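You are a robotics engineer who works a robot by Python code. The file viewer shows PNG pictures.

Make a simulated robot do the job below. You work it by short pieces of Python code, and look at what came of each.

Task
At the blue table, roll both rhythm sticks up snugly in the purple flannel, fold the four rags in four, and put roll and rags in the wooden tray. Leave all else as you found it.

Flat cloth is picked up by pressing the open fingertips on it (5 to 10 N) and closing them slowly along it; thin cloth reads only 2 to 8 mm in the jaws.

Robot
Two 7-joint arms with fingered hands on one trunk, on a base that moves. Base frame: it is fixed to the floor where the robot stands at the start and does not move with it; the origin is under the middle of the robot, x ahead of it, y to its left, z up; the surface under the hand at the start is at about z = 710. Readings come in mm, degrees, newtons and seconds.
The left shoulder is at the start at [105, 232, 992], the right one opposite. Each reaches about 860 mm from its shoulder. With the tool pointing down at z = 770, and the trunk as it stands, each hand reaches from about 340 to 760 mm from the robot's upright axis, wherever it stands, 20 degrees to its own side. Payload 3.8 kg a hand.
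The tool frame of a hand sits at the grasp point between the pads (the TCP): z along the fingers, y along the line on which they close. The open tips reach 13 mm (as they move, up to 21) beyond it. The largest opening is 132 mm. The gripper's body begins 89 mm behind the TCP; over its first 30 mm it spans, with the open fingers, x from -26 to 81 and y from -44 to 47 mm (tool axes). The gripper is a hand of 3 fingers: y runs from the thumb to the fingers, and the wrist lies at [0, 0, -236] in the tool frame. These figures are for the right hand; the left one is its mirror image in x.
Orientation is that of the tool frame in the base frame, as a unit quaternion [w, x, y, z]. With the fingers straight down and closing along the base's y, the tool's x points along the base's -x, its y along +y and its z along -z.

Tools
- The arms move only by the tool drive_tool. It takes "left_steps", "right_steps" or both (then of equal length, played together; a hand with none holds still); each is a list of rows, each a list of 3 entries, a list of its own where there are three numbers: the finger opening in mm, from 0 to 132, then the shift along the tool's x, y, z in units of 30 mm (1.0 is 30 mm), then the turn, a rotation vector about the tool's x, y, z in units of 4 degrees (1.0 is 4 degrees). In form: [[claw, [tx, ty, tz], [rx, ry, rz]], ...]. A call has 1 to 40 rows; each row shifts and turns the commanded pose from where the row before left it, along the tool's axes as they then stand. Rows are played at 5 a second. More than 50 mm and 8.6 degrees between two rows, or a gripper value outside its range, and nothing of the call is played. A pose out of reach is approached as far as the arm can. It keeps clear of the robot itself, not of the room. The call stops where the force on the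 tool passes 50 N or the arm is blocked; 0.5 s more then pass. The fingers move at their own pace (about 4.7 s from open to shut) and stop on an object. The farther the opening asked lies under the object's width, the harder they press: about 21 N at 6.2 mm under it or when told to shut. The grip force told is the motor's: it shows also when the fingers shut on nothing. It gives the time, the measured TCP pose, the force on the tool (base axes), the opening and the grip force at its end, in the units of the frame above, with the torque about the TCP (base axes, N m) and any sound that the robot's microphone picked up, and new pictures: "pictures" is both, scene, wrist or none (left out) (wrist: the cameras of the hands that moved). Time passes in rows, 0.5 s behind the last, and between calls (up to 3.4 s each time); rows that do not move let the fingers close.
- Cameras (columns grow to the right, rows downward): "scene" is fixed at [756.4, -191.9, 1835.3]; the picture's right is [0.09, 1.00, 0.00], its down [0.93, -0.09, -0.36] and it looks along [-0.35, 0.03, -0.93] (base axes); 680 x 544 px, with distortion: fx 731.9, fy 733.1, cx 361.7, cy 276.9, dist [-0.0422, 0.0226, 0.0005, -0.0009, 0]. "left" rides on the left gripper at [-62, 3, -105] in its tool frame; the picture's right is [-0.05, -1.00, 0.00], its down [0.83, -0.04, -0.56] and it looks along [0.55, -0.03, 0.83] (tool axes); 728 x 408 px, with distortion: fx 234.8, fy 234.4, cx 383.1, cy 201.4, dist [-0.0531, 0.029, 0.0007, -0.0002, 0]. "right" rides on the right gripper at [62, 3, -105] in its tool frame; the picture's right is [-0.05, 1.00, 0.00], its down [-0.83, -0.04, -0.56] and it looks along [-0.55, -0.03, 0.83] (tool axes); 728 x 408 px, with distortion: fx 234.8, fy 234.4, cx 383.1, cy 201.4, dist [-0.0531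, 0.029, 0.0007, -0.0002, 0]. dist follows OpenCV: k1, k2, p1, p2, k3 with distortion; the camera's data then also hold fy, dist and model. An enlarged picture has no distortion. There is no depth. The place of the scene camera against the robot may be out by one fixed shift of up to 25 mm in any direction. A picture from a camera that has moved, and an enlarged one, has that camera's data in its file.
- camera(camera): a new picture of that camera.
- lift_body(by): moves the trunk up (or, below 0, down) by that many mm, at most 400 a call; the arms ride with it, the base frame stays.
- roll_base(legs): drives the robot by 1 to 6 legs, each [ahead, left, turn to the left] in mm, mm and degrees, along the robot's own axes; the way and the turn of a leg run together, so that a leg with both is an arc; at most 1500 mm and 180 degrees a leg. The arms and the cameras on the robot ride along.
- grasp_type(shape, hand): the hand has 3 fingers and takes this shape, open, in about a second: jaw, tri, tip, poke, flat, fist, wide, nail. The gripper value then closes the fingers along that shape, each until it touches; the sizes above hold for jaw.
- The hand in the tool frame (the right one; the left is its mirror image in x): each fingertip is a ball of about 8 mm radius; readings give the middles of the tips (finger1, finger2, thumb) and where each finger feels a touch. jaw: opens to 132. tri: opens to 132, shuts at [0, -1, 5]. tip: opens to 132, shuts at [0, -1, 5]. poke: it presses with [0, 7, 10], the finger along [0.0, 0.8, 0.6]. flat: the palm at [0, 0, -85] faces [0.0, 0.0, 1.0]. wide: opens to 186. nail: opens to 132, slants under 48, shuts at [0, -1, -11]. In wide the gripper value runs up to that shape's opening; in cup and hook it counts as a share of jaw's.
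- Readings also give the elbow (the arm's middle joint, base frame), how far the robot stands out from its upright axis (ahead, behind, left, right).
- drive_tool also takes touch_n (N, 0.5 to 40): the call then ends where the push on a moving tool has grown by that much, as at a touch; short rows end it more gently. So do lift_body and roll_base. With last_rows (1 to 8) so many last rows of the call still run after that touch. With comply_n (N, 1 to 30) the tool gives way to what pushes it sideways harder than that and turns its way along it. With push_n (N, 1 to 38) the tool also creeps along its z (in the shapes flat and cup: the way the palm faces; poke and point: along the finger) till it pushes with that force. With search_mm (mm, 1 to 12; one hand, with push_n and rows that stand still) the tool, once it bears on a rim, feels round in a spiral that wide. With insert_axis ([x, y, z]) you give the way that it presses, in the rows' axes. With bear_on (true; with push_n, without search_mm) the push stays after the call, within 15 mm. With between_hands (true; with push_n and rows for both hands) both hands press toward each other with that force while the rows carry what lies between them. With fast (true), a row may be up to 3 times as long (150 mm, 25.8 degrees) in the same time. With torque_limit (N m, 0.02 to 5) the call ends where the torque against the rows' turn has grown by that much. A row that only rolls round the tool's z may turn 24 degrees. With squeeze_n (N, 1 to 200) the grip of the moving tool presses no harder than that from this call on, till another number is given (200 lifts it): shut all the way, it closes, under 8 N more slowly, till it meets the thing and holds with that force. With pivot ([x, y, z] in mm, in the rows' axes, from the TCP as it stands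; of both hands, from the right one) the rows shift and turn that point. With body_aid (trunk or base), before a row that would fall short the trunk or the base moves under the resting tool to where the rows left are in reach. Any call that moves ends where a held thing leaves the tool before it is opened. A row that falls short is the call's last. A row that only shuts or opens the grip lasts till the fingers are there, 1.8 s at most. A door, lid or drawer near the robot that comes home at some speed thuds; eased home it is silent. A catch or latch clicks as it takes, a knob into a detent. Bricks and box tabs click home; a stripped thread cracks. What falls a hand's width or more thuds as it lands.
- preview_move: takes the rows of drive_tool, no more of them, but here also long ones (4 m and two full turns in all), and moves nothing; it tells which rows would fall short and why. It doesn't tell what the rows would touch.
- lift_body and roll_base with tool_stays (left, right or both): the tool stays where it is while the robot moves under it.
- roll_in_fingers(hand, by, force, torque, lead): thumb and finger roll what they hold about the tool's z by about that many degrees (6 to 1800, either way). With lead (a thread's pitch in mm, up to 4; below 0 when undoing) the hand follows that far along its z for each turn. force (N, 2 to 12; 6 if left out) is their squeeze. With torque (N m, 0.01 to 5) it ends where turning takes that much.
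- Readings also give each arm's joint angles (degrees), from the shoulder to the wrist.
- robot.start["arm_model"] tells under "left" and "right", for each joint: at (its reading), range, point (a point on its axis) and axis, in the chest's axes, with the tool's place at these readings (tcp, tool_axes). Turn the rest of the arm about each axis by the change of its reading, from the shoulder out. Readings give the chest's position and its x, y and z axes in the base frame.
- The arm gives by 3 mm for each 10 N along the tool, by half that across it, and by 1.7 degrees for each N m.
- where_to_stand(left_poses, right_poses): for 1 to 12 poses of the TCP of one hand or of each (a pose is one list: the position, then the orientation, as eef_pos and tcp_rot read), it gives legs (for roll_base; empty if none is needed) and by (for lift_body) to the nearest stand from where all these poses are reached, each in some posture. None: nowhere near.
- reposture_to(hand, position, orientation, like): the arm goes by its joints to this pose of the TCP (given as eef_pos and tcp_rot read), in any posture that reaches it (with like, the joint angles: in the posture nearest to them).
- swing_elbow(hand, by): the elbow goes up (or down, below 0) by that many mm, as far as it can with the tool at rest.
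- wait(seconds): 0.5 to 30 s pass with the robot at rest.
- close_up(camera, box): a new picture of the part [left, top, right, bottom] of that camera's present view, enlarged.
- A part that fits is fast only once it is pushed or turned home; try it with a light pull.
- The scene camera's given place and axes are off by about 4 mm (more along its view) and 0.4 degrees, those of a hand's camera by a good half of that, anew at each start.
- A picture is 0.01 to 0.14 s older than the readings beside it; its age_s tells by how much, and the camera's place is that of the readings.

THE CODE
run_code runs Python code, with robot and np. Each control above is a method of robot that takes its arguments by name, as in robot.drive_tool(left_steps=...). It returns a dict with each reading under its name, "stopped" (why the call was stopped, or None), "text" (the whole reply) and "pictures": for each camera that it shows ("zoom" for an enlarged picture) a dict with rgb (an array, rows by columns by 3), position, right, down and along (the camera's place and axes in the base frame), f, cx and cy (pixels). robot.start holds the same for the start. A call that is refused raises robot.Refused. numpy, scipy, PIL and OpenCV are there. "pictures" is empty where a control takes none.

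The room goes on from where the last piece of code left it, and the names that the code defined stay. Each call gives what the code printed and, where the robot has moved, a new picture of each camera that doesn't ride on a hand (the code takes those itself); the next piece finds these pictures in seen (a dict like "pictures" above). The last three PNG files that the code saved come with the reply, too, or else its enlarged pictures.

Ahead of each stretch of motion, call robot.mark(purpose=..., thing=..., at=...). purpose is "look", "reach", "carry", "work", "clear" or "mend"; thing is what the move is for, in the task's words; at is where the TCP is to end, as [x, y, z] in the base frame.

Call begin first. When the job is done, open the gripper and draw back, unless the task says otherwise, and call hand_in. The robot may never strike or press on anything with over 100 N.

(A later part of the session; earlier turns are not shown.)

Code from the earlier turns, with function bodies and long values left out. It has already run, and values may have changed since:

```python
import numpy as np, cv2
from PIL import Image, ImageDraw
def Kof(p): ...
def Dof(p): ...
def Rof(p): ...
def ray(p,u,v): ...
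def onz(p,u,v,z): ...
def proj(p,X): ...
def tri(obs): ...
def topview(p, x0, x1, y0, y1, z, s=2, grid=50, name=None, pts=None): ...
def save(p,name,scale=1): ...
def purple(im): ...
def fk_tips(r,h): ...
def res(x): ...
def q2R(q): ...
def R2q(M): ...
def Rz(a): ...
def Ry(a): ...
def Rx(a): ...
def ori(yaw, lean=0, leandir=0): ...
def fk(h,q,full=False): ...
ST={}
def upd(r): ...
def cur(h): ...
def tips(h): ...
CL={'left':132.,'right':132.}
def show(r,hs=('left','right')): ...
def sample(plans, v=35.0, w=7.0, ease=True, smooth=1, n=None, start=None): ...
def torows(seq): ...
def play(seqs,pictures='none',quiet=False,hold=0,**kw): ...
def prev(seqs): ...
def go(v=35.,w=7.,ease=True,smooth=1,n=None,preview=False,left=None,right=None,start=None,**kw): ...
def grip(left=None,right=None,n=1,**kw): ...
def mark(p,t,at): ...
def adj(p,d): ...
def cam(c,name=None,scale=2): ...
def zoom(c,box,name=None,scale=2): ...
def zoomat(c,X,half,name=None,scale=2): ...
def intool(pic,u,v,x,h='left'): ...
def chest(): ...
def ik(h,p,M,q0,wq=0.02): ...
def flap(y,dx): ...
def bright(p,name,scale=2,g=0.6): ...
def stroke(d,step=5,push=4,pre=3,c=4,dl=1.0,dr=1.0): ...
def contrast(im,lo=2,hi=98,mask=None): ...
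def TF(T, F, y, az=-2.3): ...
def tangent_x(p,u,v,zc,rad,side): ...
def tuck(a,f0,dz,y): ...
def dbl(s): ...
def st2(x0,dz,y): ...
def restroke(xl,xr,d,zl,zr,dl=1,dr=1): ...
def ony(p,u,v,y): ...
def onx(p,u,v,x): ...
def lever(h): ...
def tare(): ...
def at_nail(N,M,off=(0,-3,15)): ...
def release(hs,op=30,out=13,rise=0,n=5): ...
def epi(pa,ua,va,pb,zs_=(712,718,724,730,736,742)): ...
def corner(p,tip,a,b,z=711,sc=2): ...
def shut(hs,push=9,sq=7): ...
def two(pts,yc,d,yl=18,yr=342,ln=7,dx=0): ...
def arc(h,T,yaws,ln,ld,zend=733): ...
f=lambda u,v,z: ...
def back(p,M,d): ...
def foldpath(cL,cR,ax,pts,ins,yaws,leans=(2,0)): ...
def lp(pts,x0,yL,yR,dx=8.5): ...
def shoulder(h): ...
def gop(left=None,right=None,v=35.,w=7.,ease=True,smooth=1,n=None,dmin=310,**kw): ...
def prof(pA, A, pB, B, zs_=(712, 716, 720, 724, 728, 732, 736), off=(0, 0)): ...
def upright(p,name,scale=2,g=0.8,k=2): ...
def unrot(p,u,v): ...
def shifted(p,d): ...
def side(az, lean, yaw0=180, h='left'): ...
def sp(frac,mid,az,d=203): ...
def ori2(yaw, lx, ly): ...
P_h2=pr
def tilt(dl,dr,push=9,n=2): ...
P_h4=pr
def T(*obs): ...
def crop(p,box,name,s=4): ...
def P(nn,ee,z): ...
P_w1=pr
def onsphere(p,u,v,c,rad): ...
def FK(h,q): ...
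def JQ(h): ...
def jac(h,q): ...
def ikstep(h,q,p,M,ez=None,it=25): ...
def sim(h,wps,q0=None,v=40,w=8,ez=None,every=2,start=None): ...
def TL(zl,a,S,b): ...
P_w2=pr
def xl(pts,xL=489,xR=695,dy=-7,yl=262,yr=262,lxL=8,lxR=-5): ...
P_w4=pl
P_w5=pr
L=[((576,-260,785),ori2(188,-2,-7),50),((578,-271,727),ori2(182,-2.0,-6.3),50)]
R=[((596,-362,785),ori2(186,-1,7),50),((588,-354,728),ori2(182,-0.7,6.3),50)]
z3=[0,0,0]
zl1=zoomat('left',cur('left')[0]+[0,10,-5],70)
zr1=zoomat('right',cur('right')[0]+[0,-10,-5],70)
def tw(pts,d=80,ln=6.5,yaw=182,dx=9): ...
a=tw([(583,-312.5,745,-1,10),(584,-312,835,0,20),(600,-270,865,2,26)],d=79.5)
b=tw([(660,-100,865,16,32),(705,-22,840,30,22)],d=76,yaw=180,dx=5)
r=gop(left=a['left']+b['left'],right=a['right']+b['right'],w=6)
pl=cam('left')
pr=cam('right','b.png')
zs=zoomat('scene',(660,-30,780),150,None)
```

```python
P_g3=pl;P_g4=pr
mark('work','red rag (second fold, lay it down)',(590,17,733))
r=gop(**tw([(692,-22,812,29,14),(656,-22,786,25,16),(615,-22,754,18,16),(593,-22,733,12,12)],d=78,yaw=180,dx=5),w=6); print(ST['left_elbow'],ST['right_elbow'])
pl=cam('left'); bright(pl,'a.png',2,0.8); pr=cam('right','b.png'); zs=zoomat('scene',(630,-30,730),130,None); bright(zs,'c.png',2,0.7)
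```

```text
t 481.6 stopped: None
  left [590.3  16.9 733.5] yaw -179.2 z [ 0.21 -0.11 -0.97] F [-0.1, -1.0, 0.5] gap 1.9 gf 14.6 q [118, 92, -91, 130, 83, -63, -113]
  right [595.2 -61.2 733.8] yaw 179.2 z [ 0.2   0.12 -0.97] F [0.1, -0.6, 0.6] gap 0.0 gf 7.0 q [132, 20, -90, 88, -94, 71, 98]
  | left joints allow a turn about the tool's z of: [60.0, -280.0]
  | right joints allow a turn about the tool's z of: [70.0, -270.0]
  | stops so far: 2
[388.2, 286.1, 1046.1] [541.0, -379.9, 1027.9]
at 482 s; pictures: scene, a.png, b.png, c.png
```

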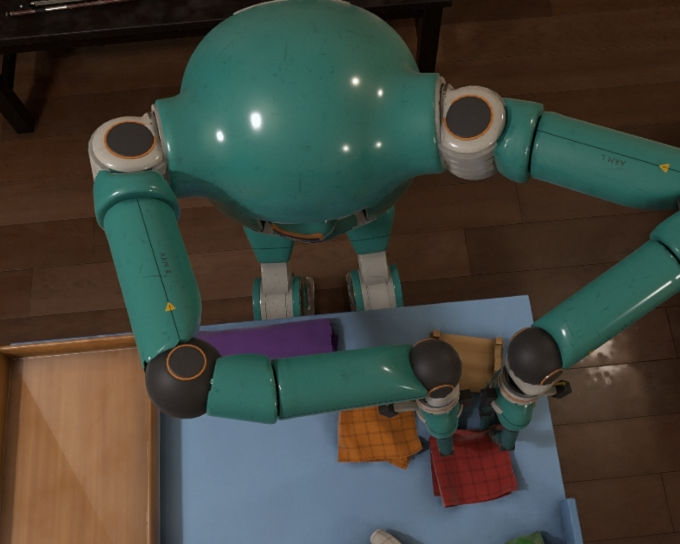

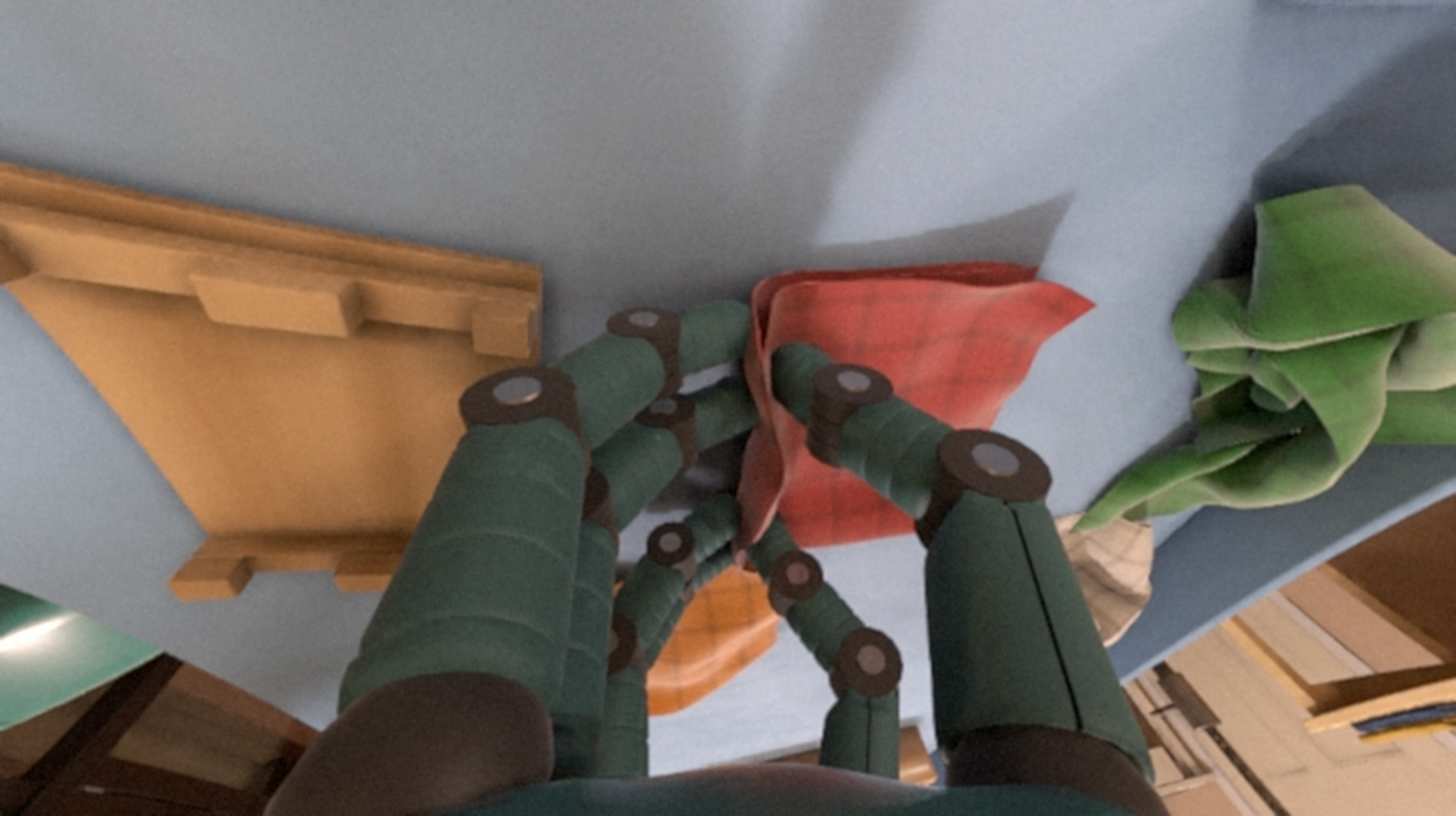

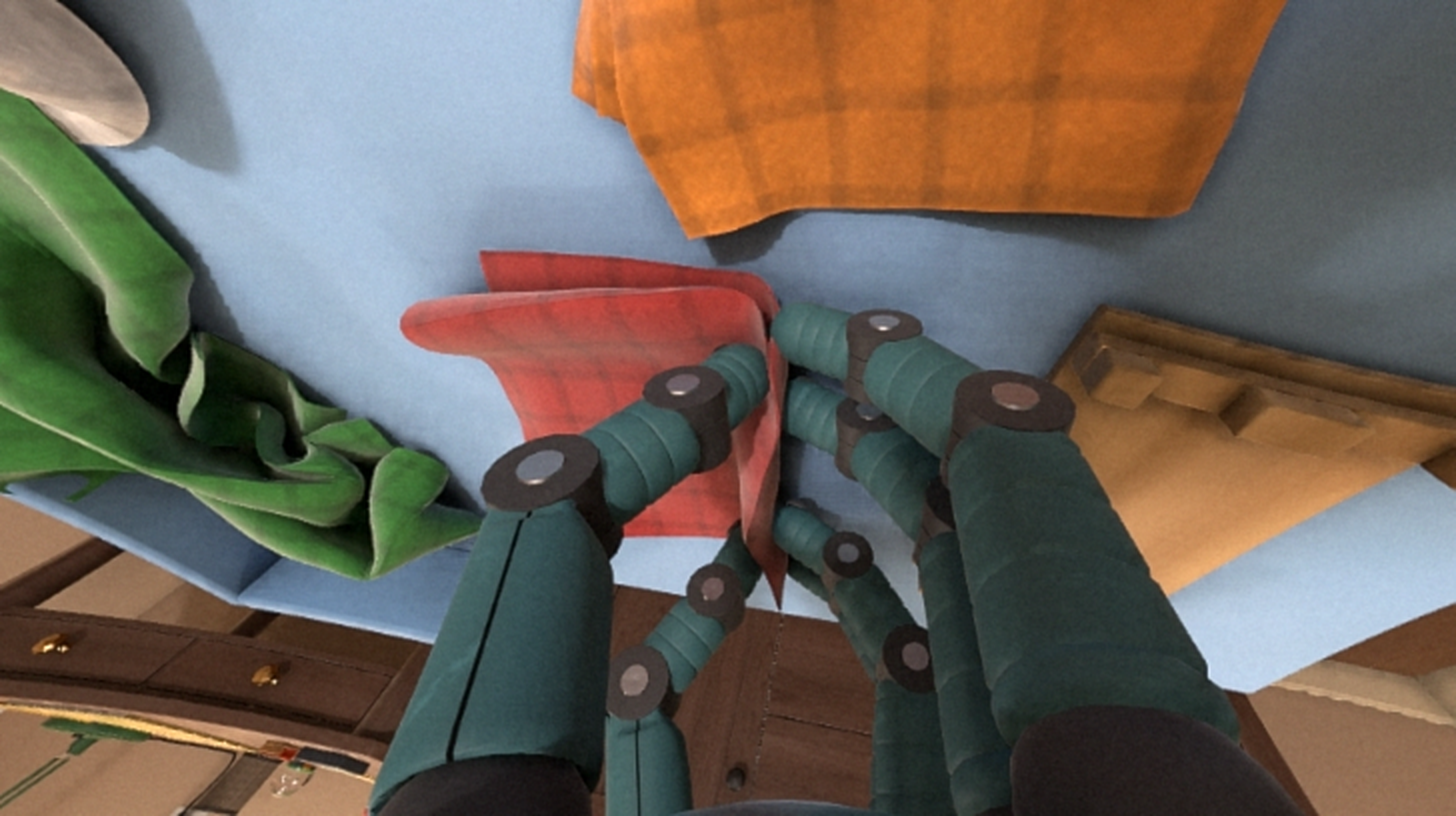

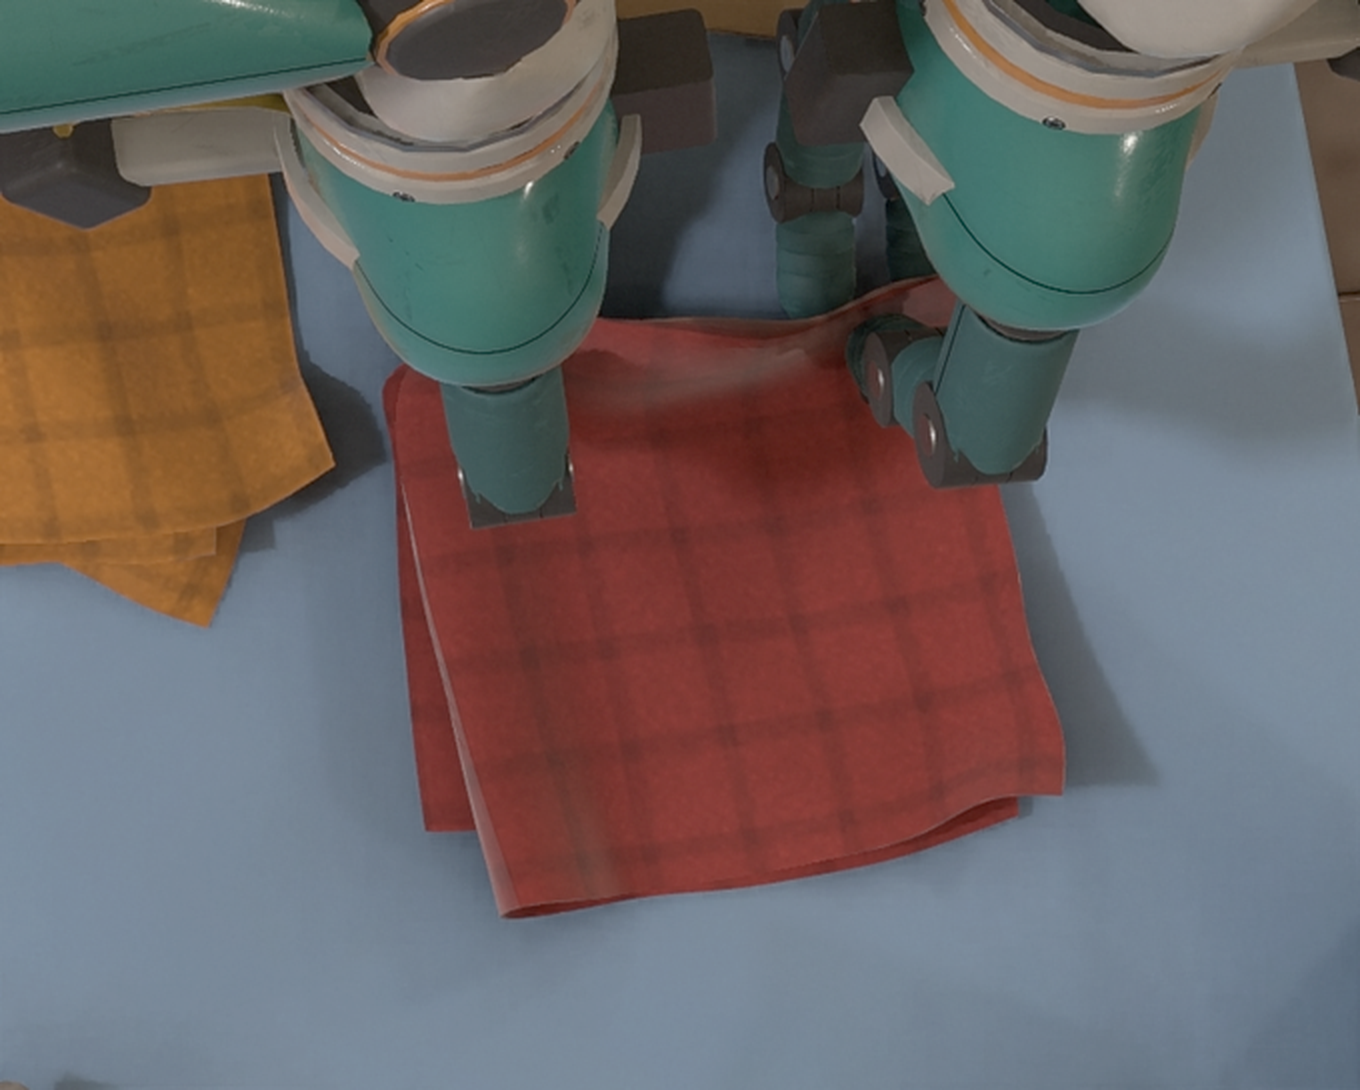

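```python
mark('clear','red rag (let go, folded in four)',(700,-215,850))
pL,ML=cur('left'); pR,MR=cur('right')
L=[(pL+[-5,0,3],ML,18,3),(pL+[-7,2,45],ori2(180,6,-7),18,16),((600,20,830),ori2(182,0,-7),22,26),((640,-10,870),ori2(185,0,-7),22,26)]
R=[(pR+[-5,0,3],MR,18,3),(pR+[-7,-2,45],ori2(179,6,7),18,16),((630,-140,830),ori2(175,4,5),22,30),((700,-230,850),ori2(165,4,0),22,34)]
r=gop(left=L,right=R,w=7); print(ST['left_elbow'],ST['right_elbow'])
zlw=zoomat('left',(780,-170,730),130); bright(zlw,'a.png',2,0.8); zrw=zoomat('right',(790,-180,730),130); bright(zrw,'b.png',2,1.0); zs=zoomat('scene',(640,-90,730),160,None); bright(zs,'c.png',2,0.7)
```

```text
t 484.7 stopped: None
  left [640.8 -10.2 869.5] yaw -175.2 z [-0.   -0.12 -0.99] F [-0.3, -0.7, 0.0] gap 22.6 gf 0.0 q [134, 80, -86, 104, 112, -86, -123]
  right [ 699.4 -230.8  850.7] yaw 165.1 z [ 0.07 -0.   -1.  ] F [-0.1, -0.6, 0.1] gap 22.3 gf 0.0 q [135, 42, -83, 79, -78, 89, 82]
  | left joints allow a turn about the tool's z of: [50.0, -300.0]
  | right joints allow a turn about the tool's z of: [90.0, -250.0]
  | stops so far: 2
[438.0, 237.0, 1087.0] [539.0, -492.0, 1075.0]
at 485 s; pictures: scene, a.png, b.png, c.png
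```

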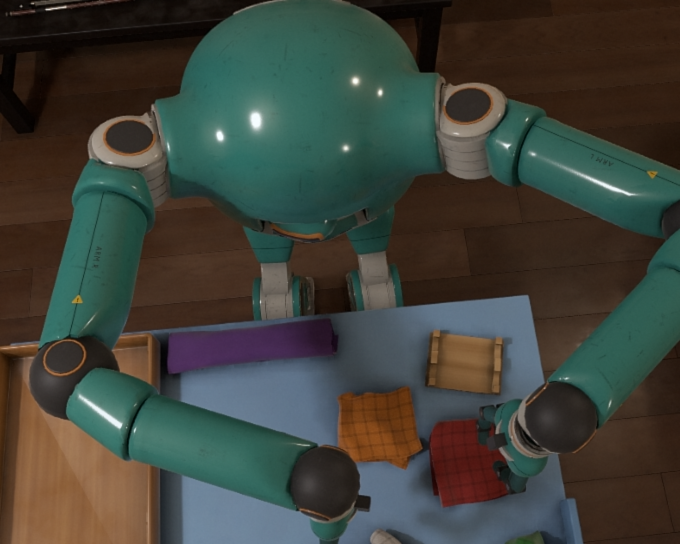

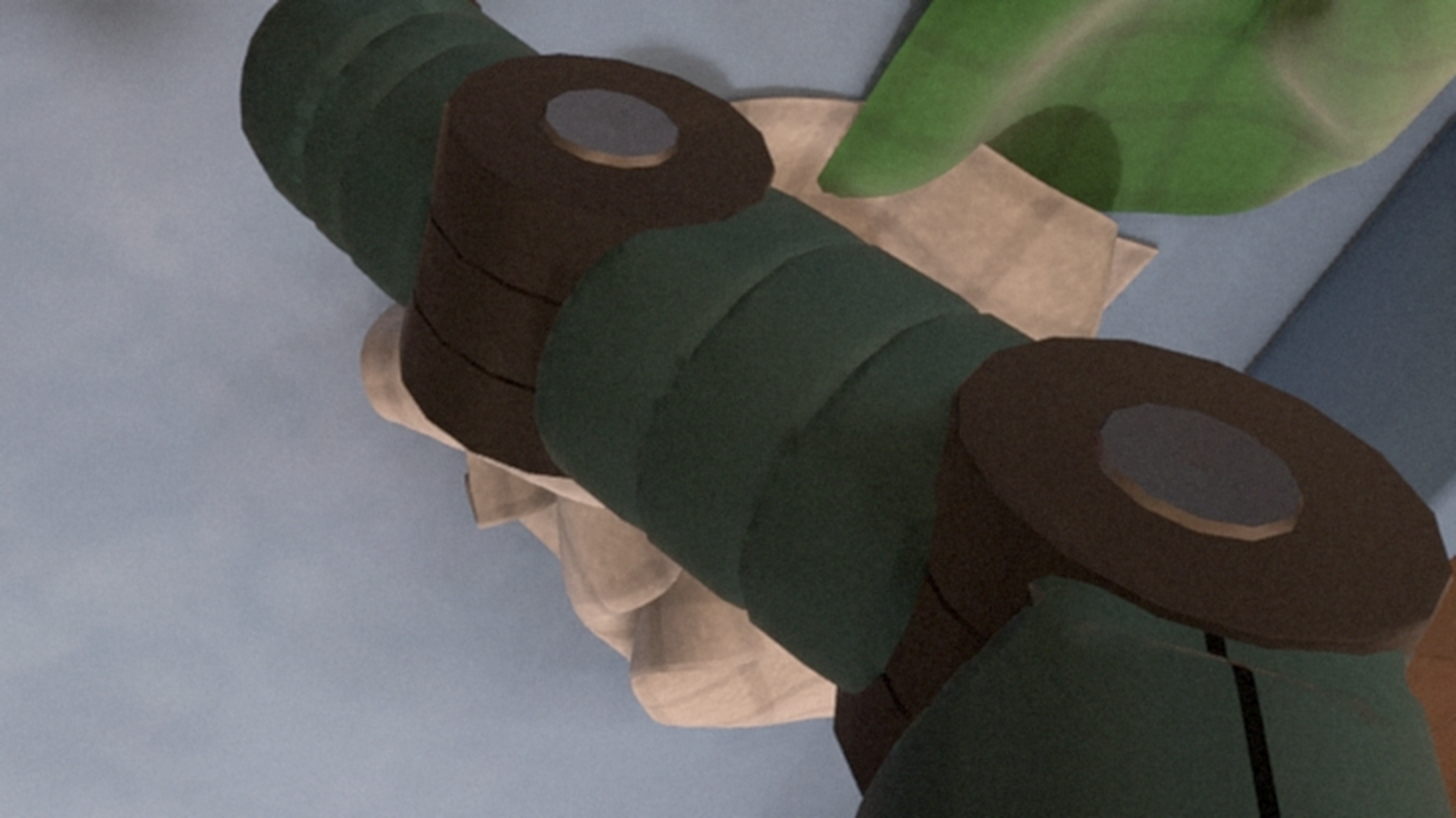

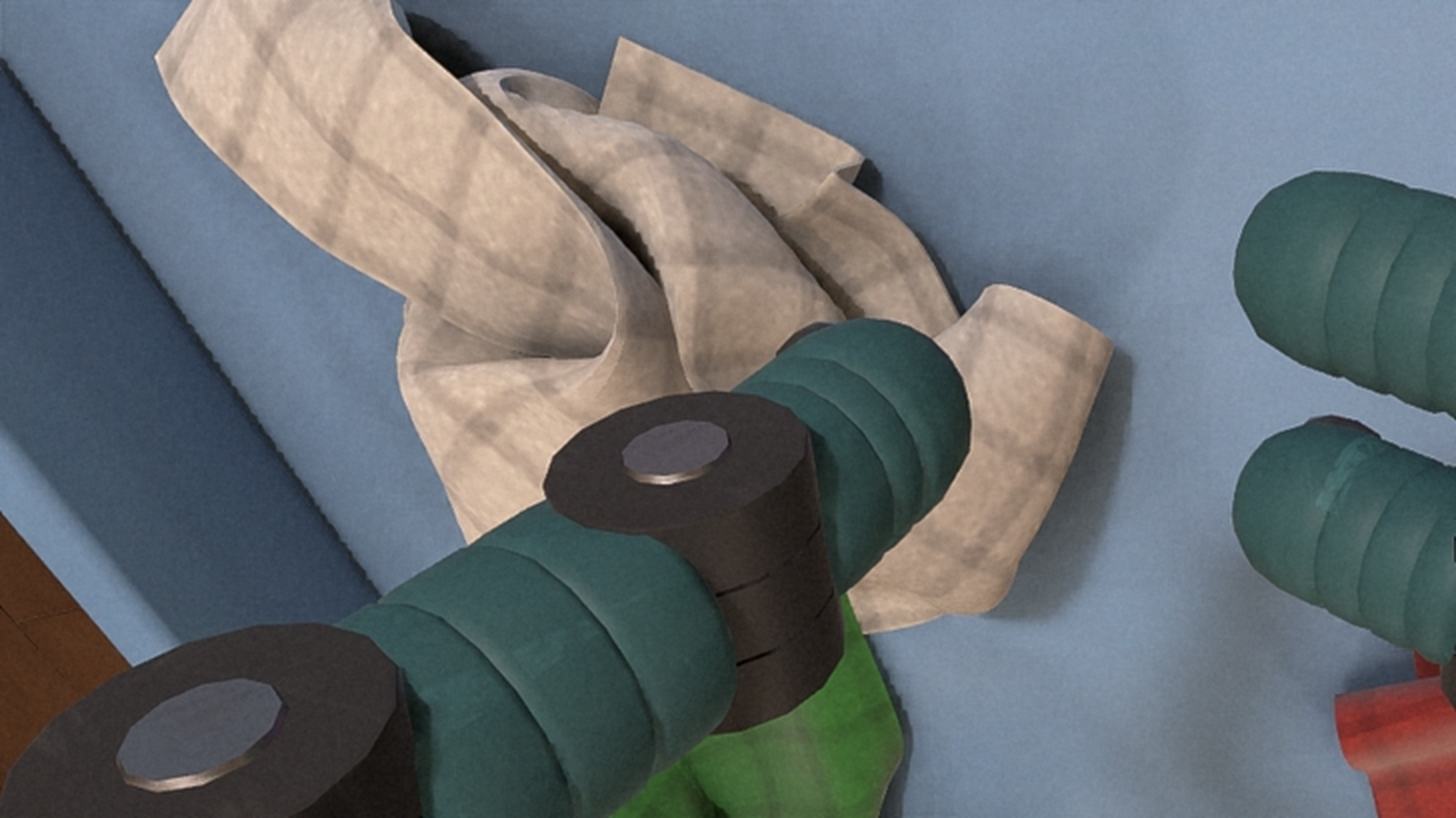

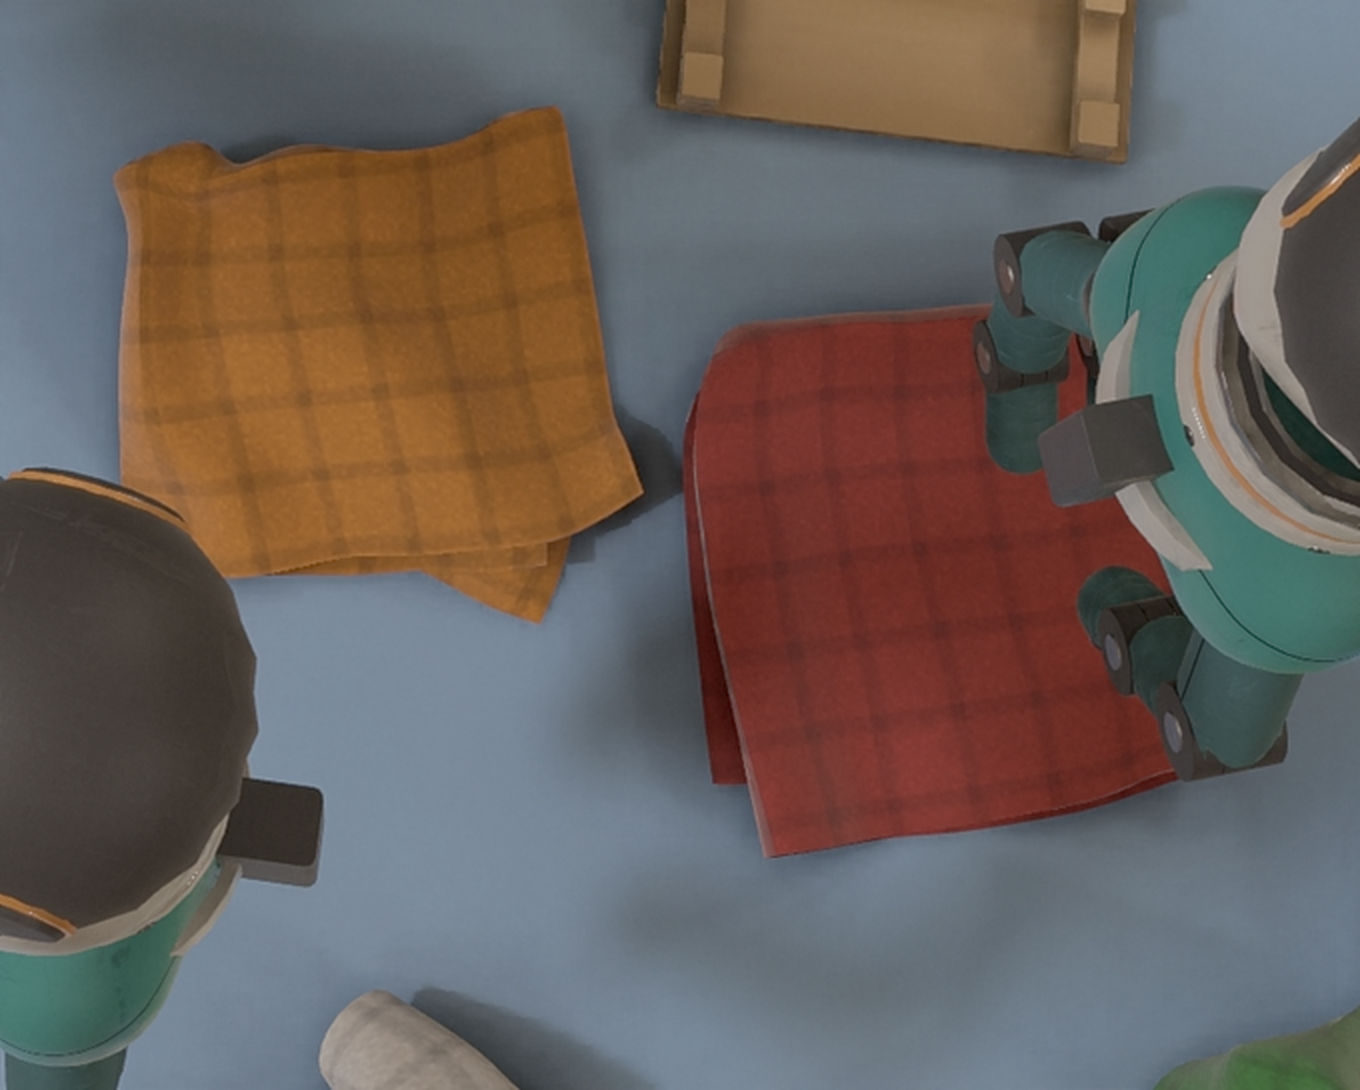

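```python
def cropat(p,X,half,s=5):
    u,v=proj(p,X)[0]; d=np.linalg.norm(np.array(X)-p['position']); w=half*p['f']/d*1.2
    b=[int(u-w),int(v-w),int(u+w),int(v+w)]; I=Image.fromarray(p['rgb']).crop(b).resize((700,700),Image.LANCZOS); return I,b
ims=[cropat(p,(790,-190,725),115) for p in (P_w1,P_w2,P_w5,P_w4,P_h4,P_h2)]
W=Image.new('RGB',(2100,1400))
for i,(I,b) in enumerate(ims): W.paste(I,(700*(i%3),700*(i//3))); print(b)
W.save('a.png')
zrw2=zoomat('right',(785,-215,725),75); bright(zrw2,'b.png',2,1.0)
```

```text
[216, 88, 342, 213]
[344, 95, 510, 260]
[124, 144, 308, 327]
[515, 87, 719, 291]
[-83, 86, 129, 298]
[272, 174, 471, 374]
at 485 s; pictures: b.png
```

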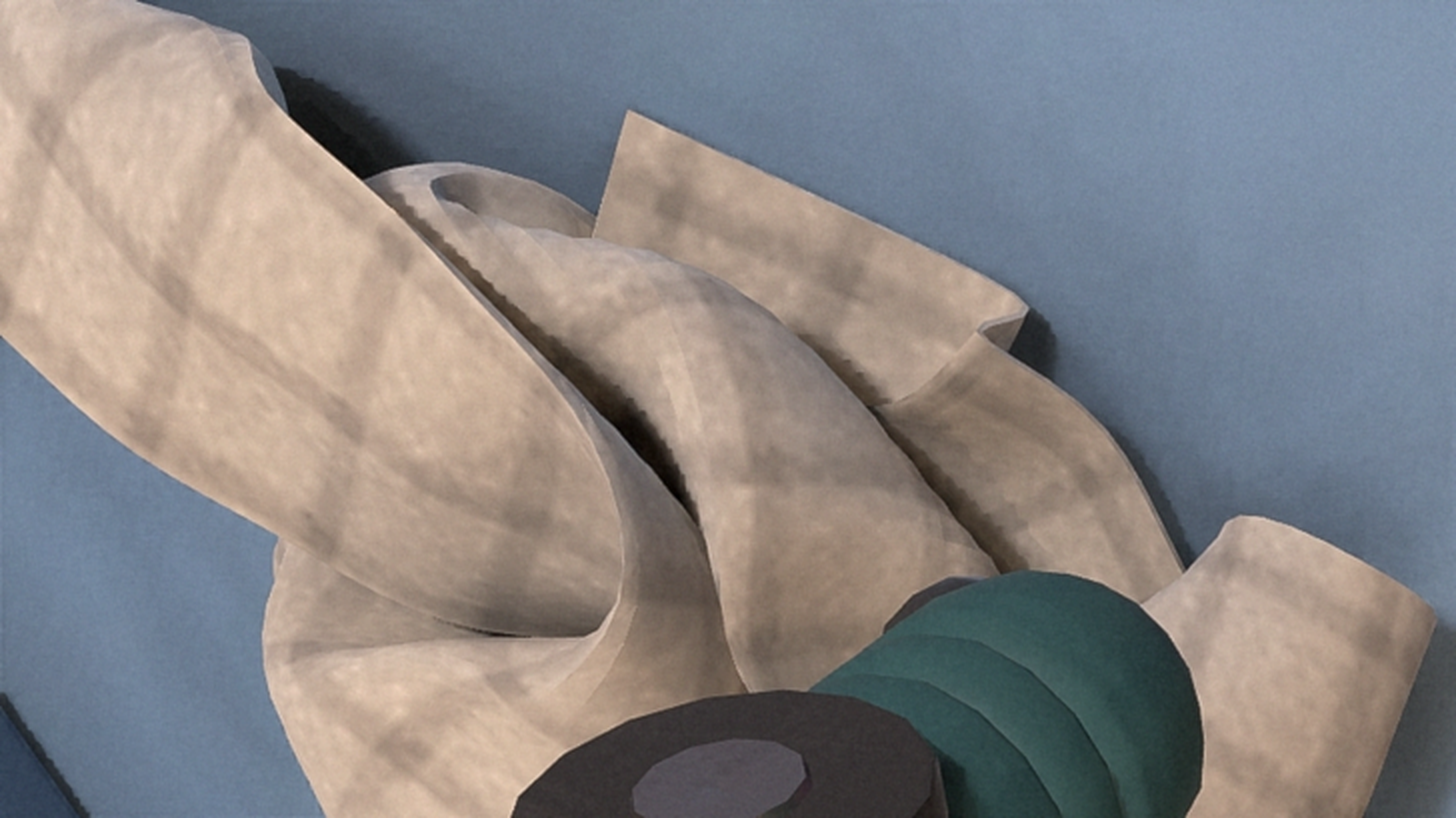

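```python
W.resize((1650,1100),Image.LANCZOS).save('w.png')
print(T((zrw2,628,111),(P_w1,600,258)), T((zrw2,628,111),(P_w5,430,390)))
print(T((zrw2,1028,310),(P_h4,688,163)))
```

```text
(array([ 755.6, -260.1,  766.6]), [6.7, 6.7]) (array([ 789.7, -244.6,  709.6]), [1.7, 1.7])
(array([ 310.1, -519.9, 1781.1]), [84.3, 84.3])
at 485 s; pictures: w.png
```

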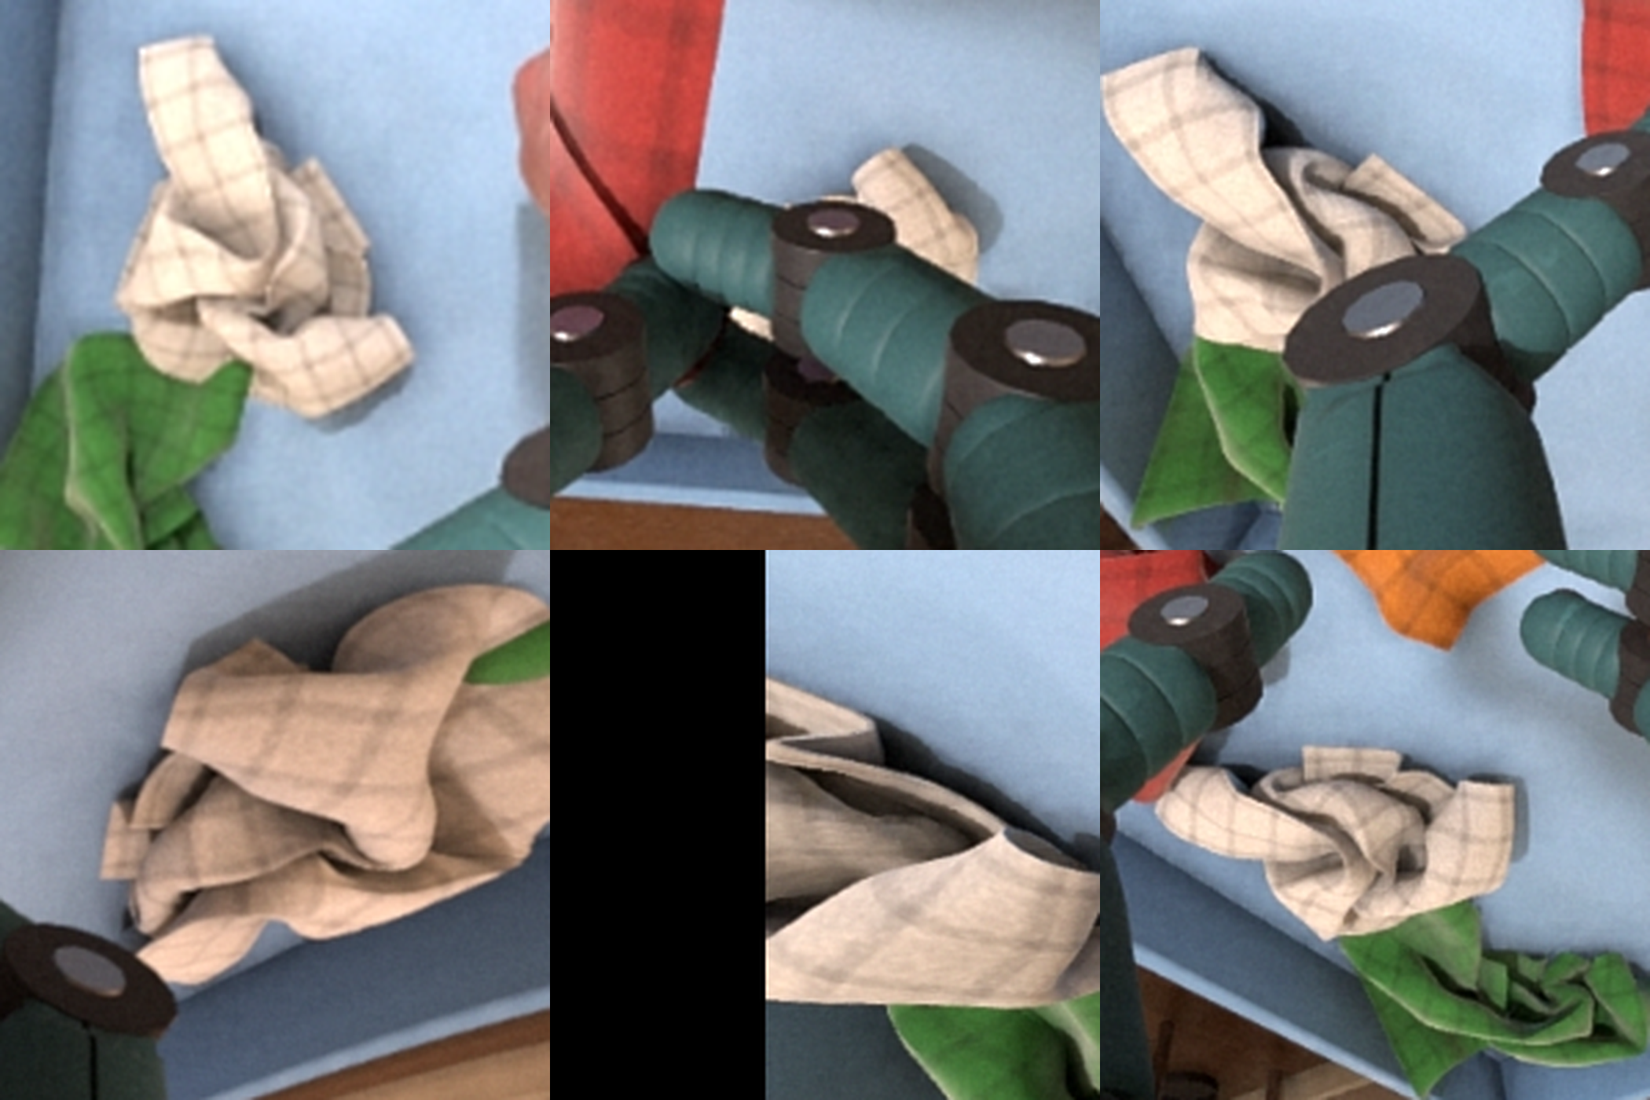

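```python
def crop(p,box,name,s=4):
    I=Image.fromarray(p['rgb']).crop([b//2 for b in box]); I.resize((I.width*s*2,I.height*s*2),Image.LANCZOS).save(name)
crop(P_h4,(60,300,400,560),'a.png',4); crop(P_w4,(1080,180,1400,440),'b.png',4)
zsw=zoomat('scene',(715,-160,735),45,None); bright(zsw,'c.png',2,0.7)
print('a',T((zrw,990,288),(P_h4,185,388)),T((zrw,990,288),(P_w4,1150,320)))
print('b',T((zrw,1113,345),(P_h4,283,422)),T((zrw,1113,345),(P_w4,1170,265)))
print('c',T((P_h4,300,440),(P_w4,1220,240)),T((P_h4,300,485),(P_w4,1220,240)))
```

```text
a (array([ 738.4, -189.4,  725.8]), [0.0, 0.0]) (array([ 739.1, -187.9,  715.8]), [3.2, 3.2])
b (array([ 721.9, -170.3,  722.1]), [0.6, 0.6]) (array([ 723. , -167.5,  712. ]), [1.8, 1.8])
c (array([ 726.2, -154.9,  717.9]), [3.7, 3.7]) (array([ 703.4, -155.7,  740.8]), [2.5, 2.5])
at 485 s; pictures: a.png, b.png, c.png
```

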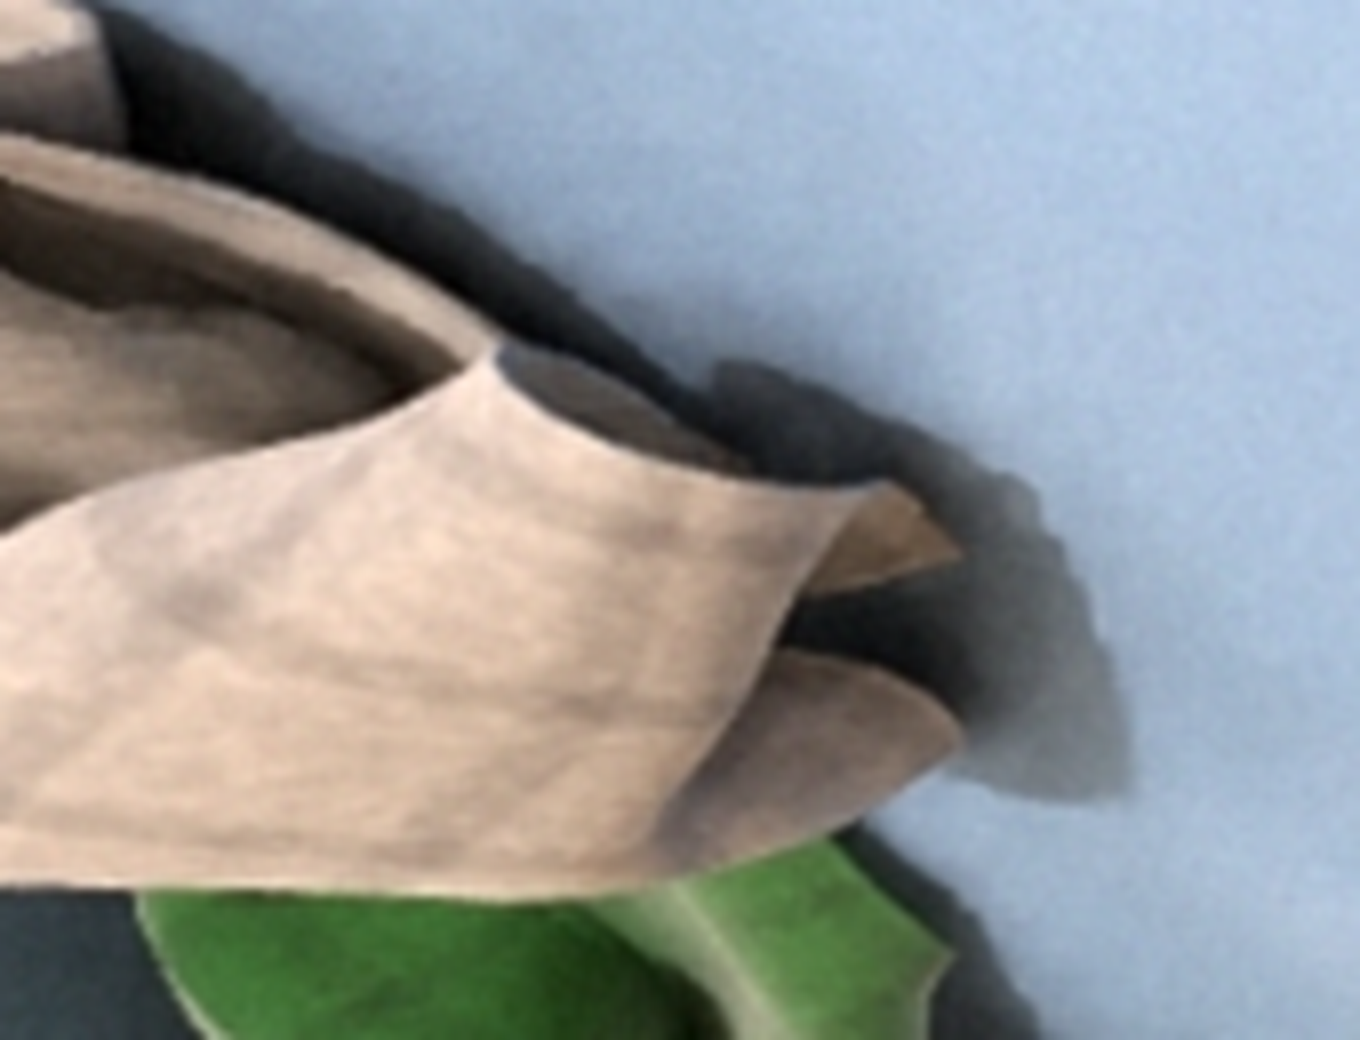

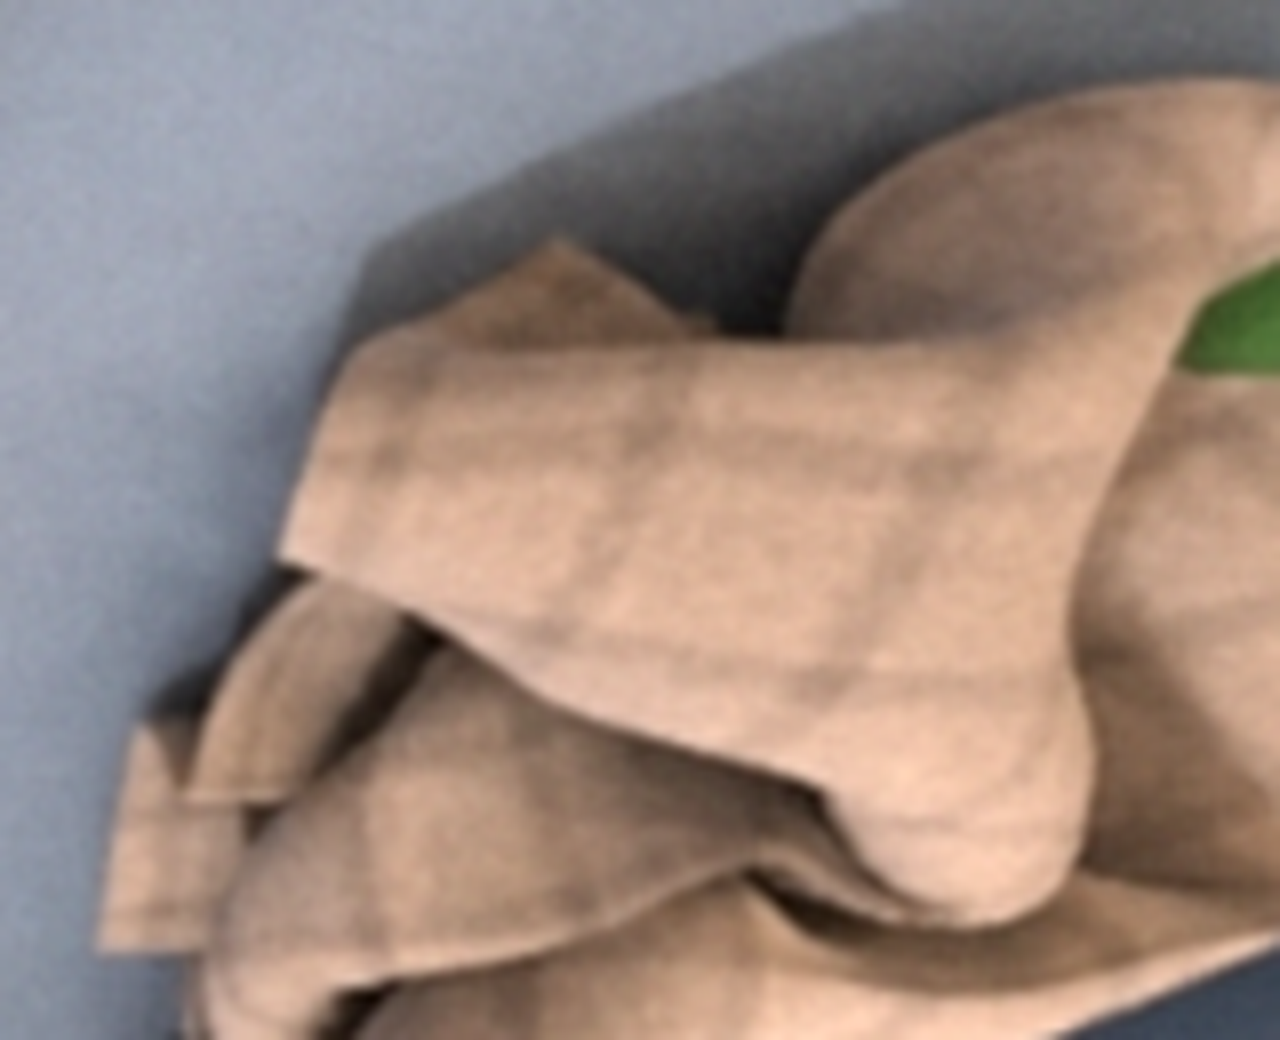

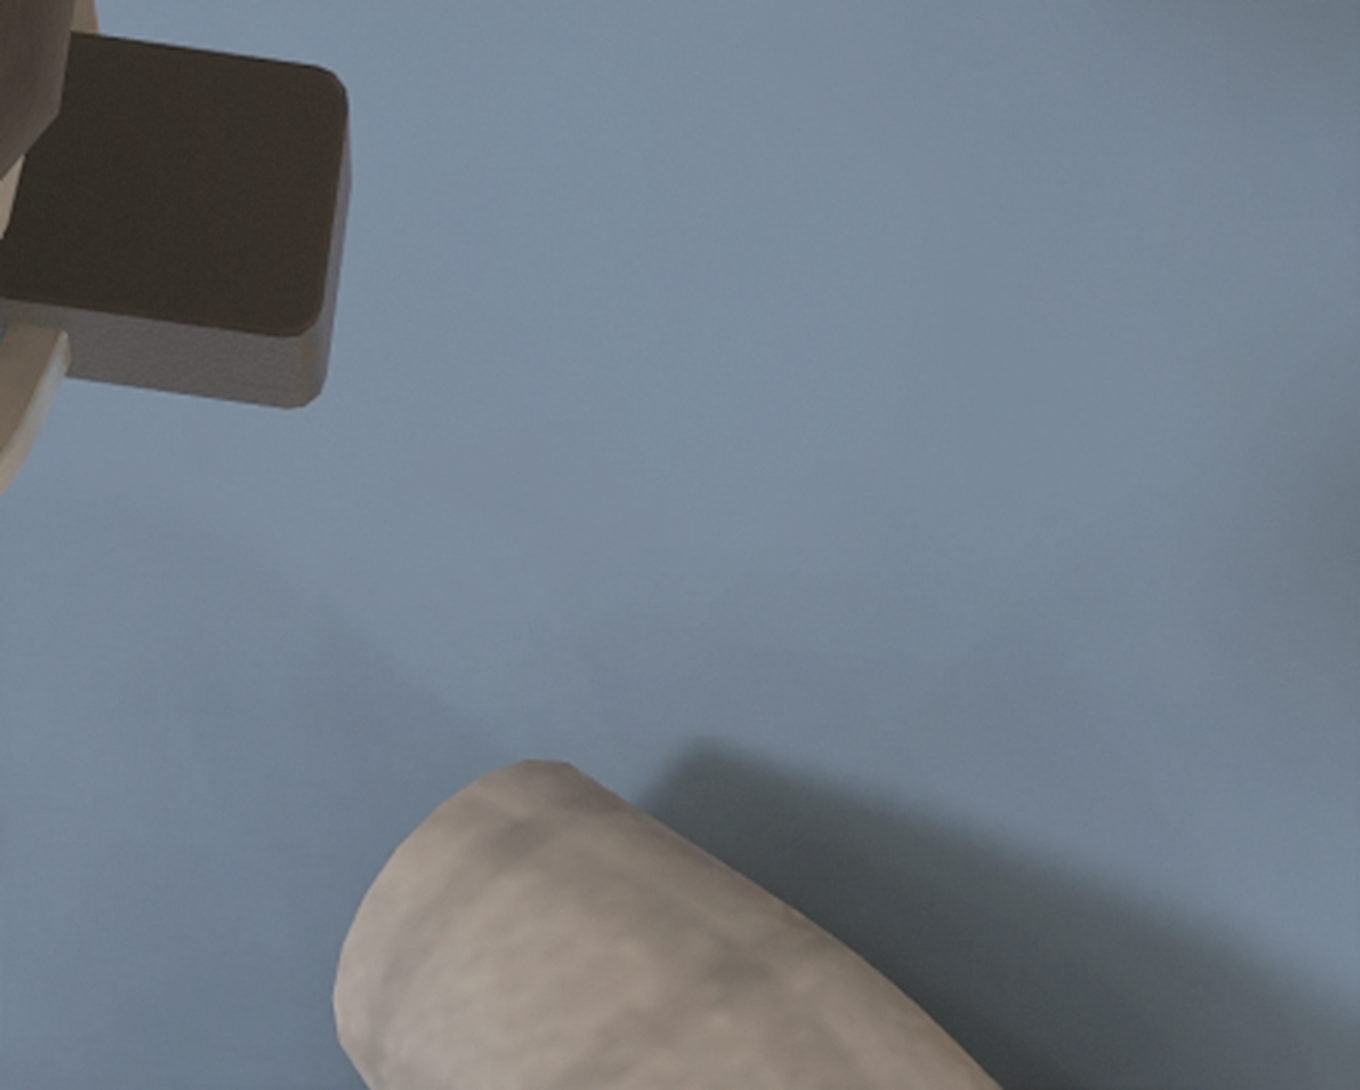

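```python
M=ori(220,28,40); n_=np.array([.766,.643,0]); e_=np.array([-.643,.766,0]); H=np.array([730,-180,718.])
mark('reach','white rag (edge by its corner)',P(-12,12,738))
r=gop(right=[((700,-200,790),ori(205,18,35),18,26),(P(-16,12,756),M,16,16),(P(-12,12,738),M,16,10)],w=8); print(ST['right_elbow'])
zr_b=zoomat('right',cur('right')[0],55); bright(zr_b,'a.png',2,1.0); print(tips('right').round(1))
zl=zoomat('left',(725,-170,725),60); bright(zl,'b.png',2,0.8)
zsw=zoomat('scene',(715,-160,735),60,None); bright(zsw,'c.png',2,0.7)
```

```text
t 487.3 stopped: None
  right [ 713.3 -177.4  737.7] yaw -140.1 z [ 0.36  0.3  -0.88] F [-0.3, -0.6, 0.2] gap 14.6 gf 0.1 q [121, 45, -87, 98, -108, 58, 47]
  | right joints allow a turn about the tool's z of: [130.0, -220.0]
  | stops so far: 2
[543.9, -530.0, 1004.0]
[[ 712.6 -193.9  724.4]
 [ 697.1 -175.1  724.7]
 [ 725.9 -166.5  741.4]]
at 487 s; pictures: scene, a.png, b.png, c.png
```

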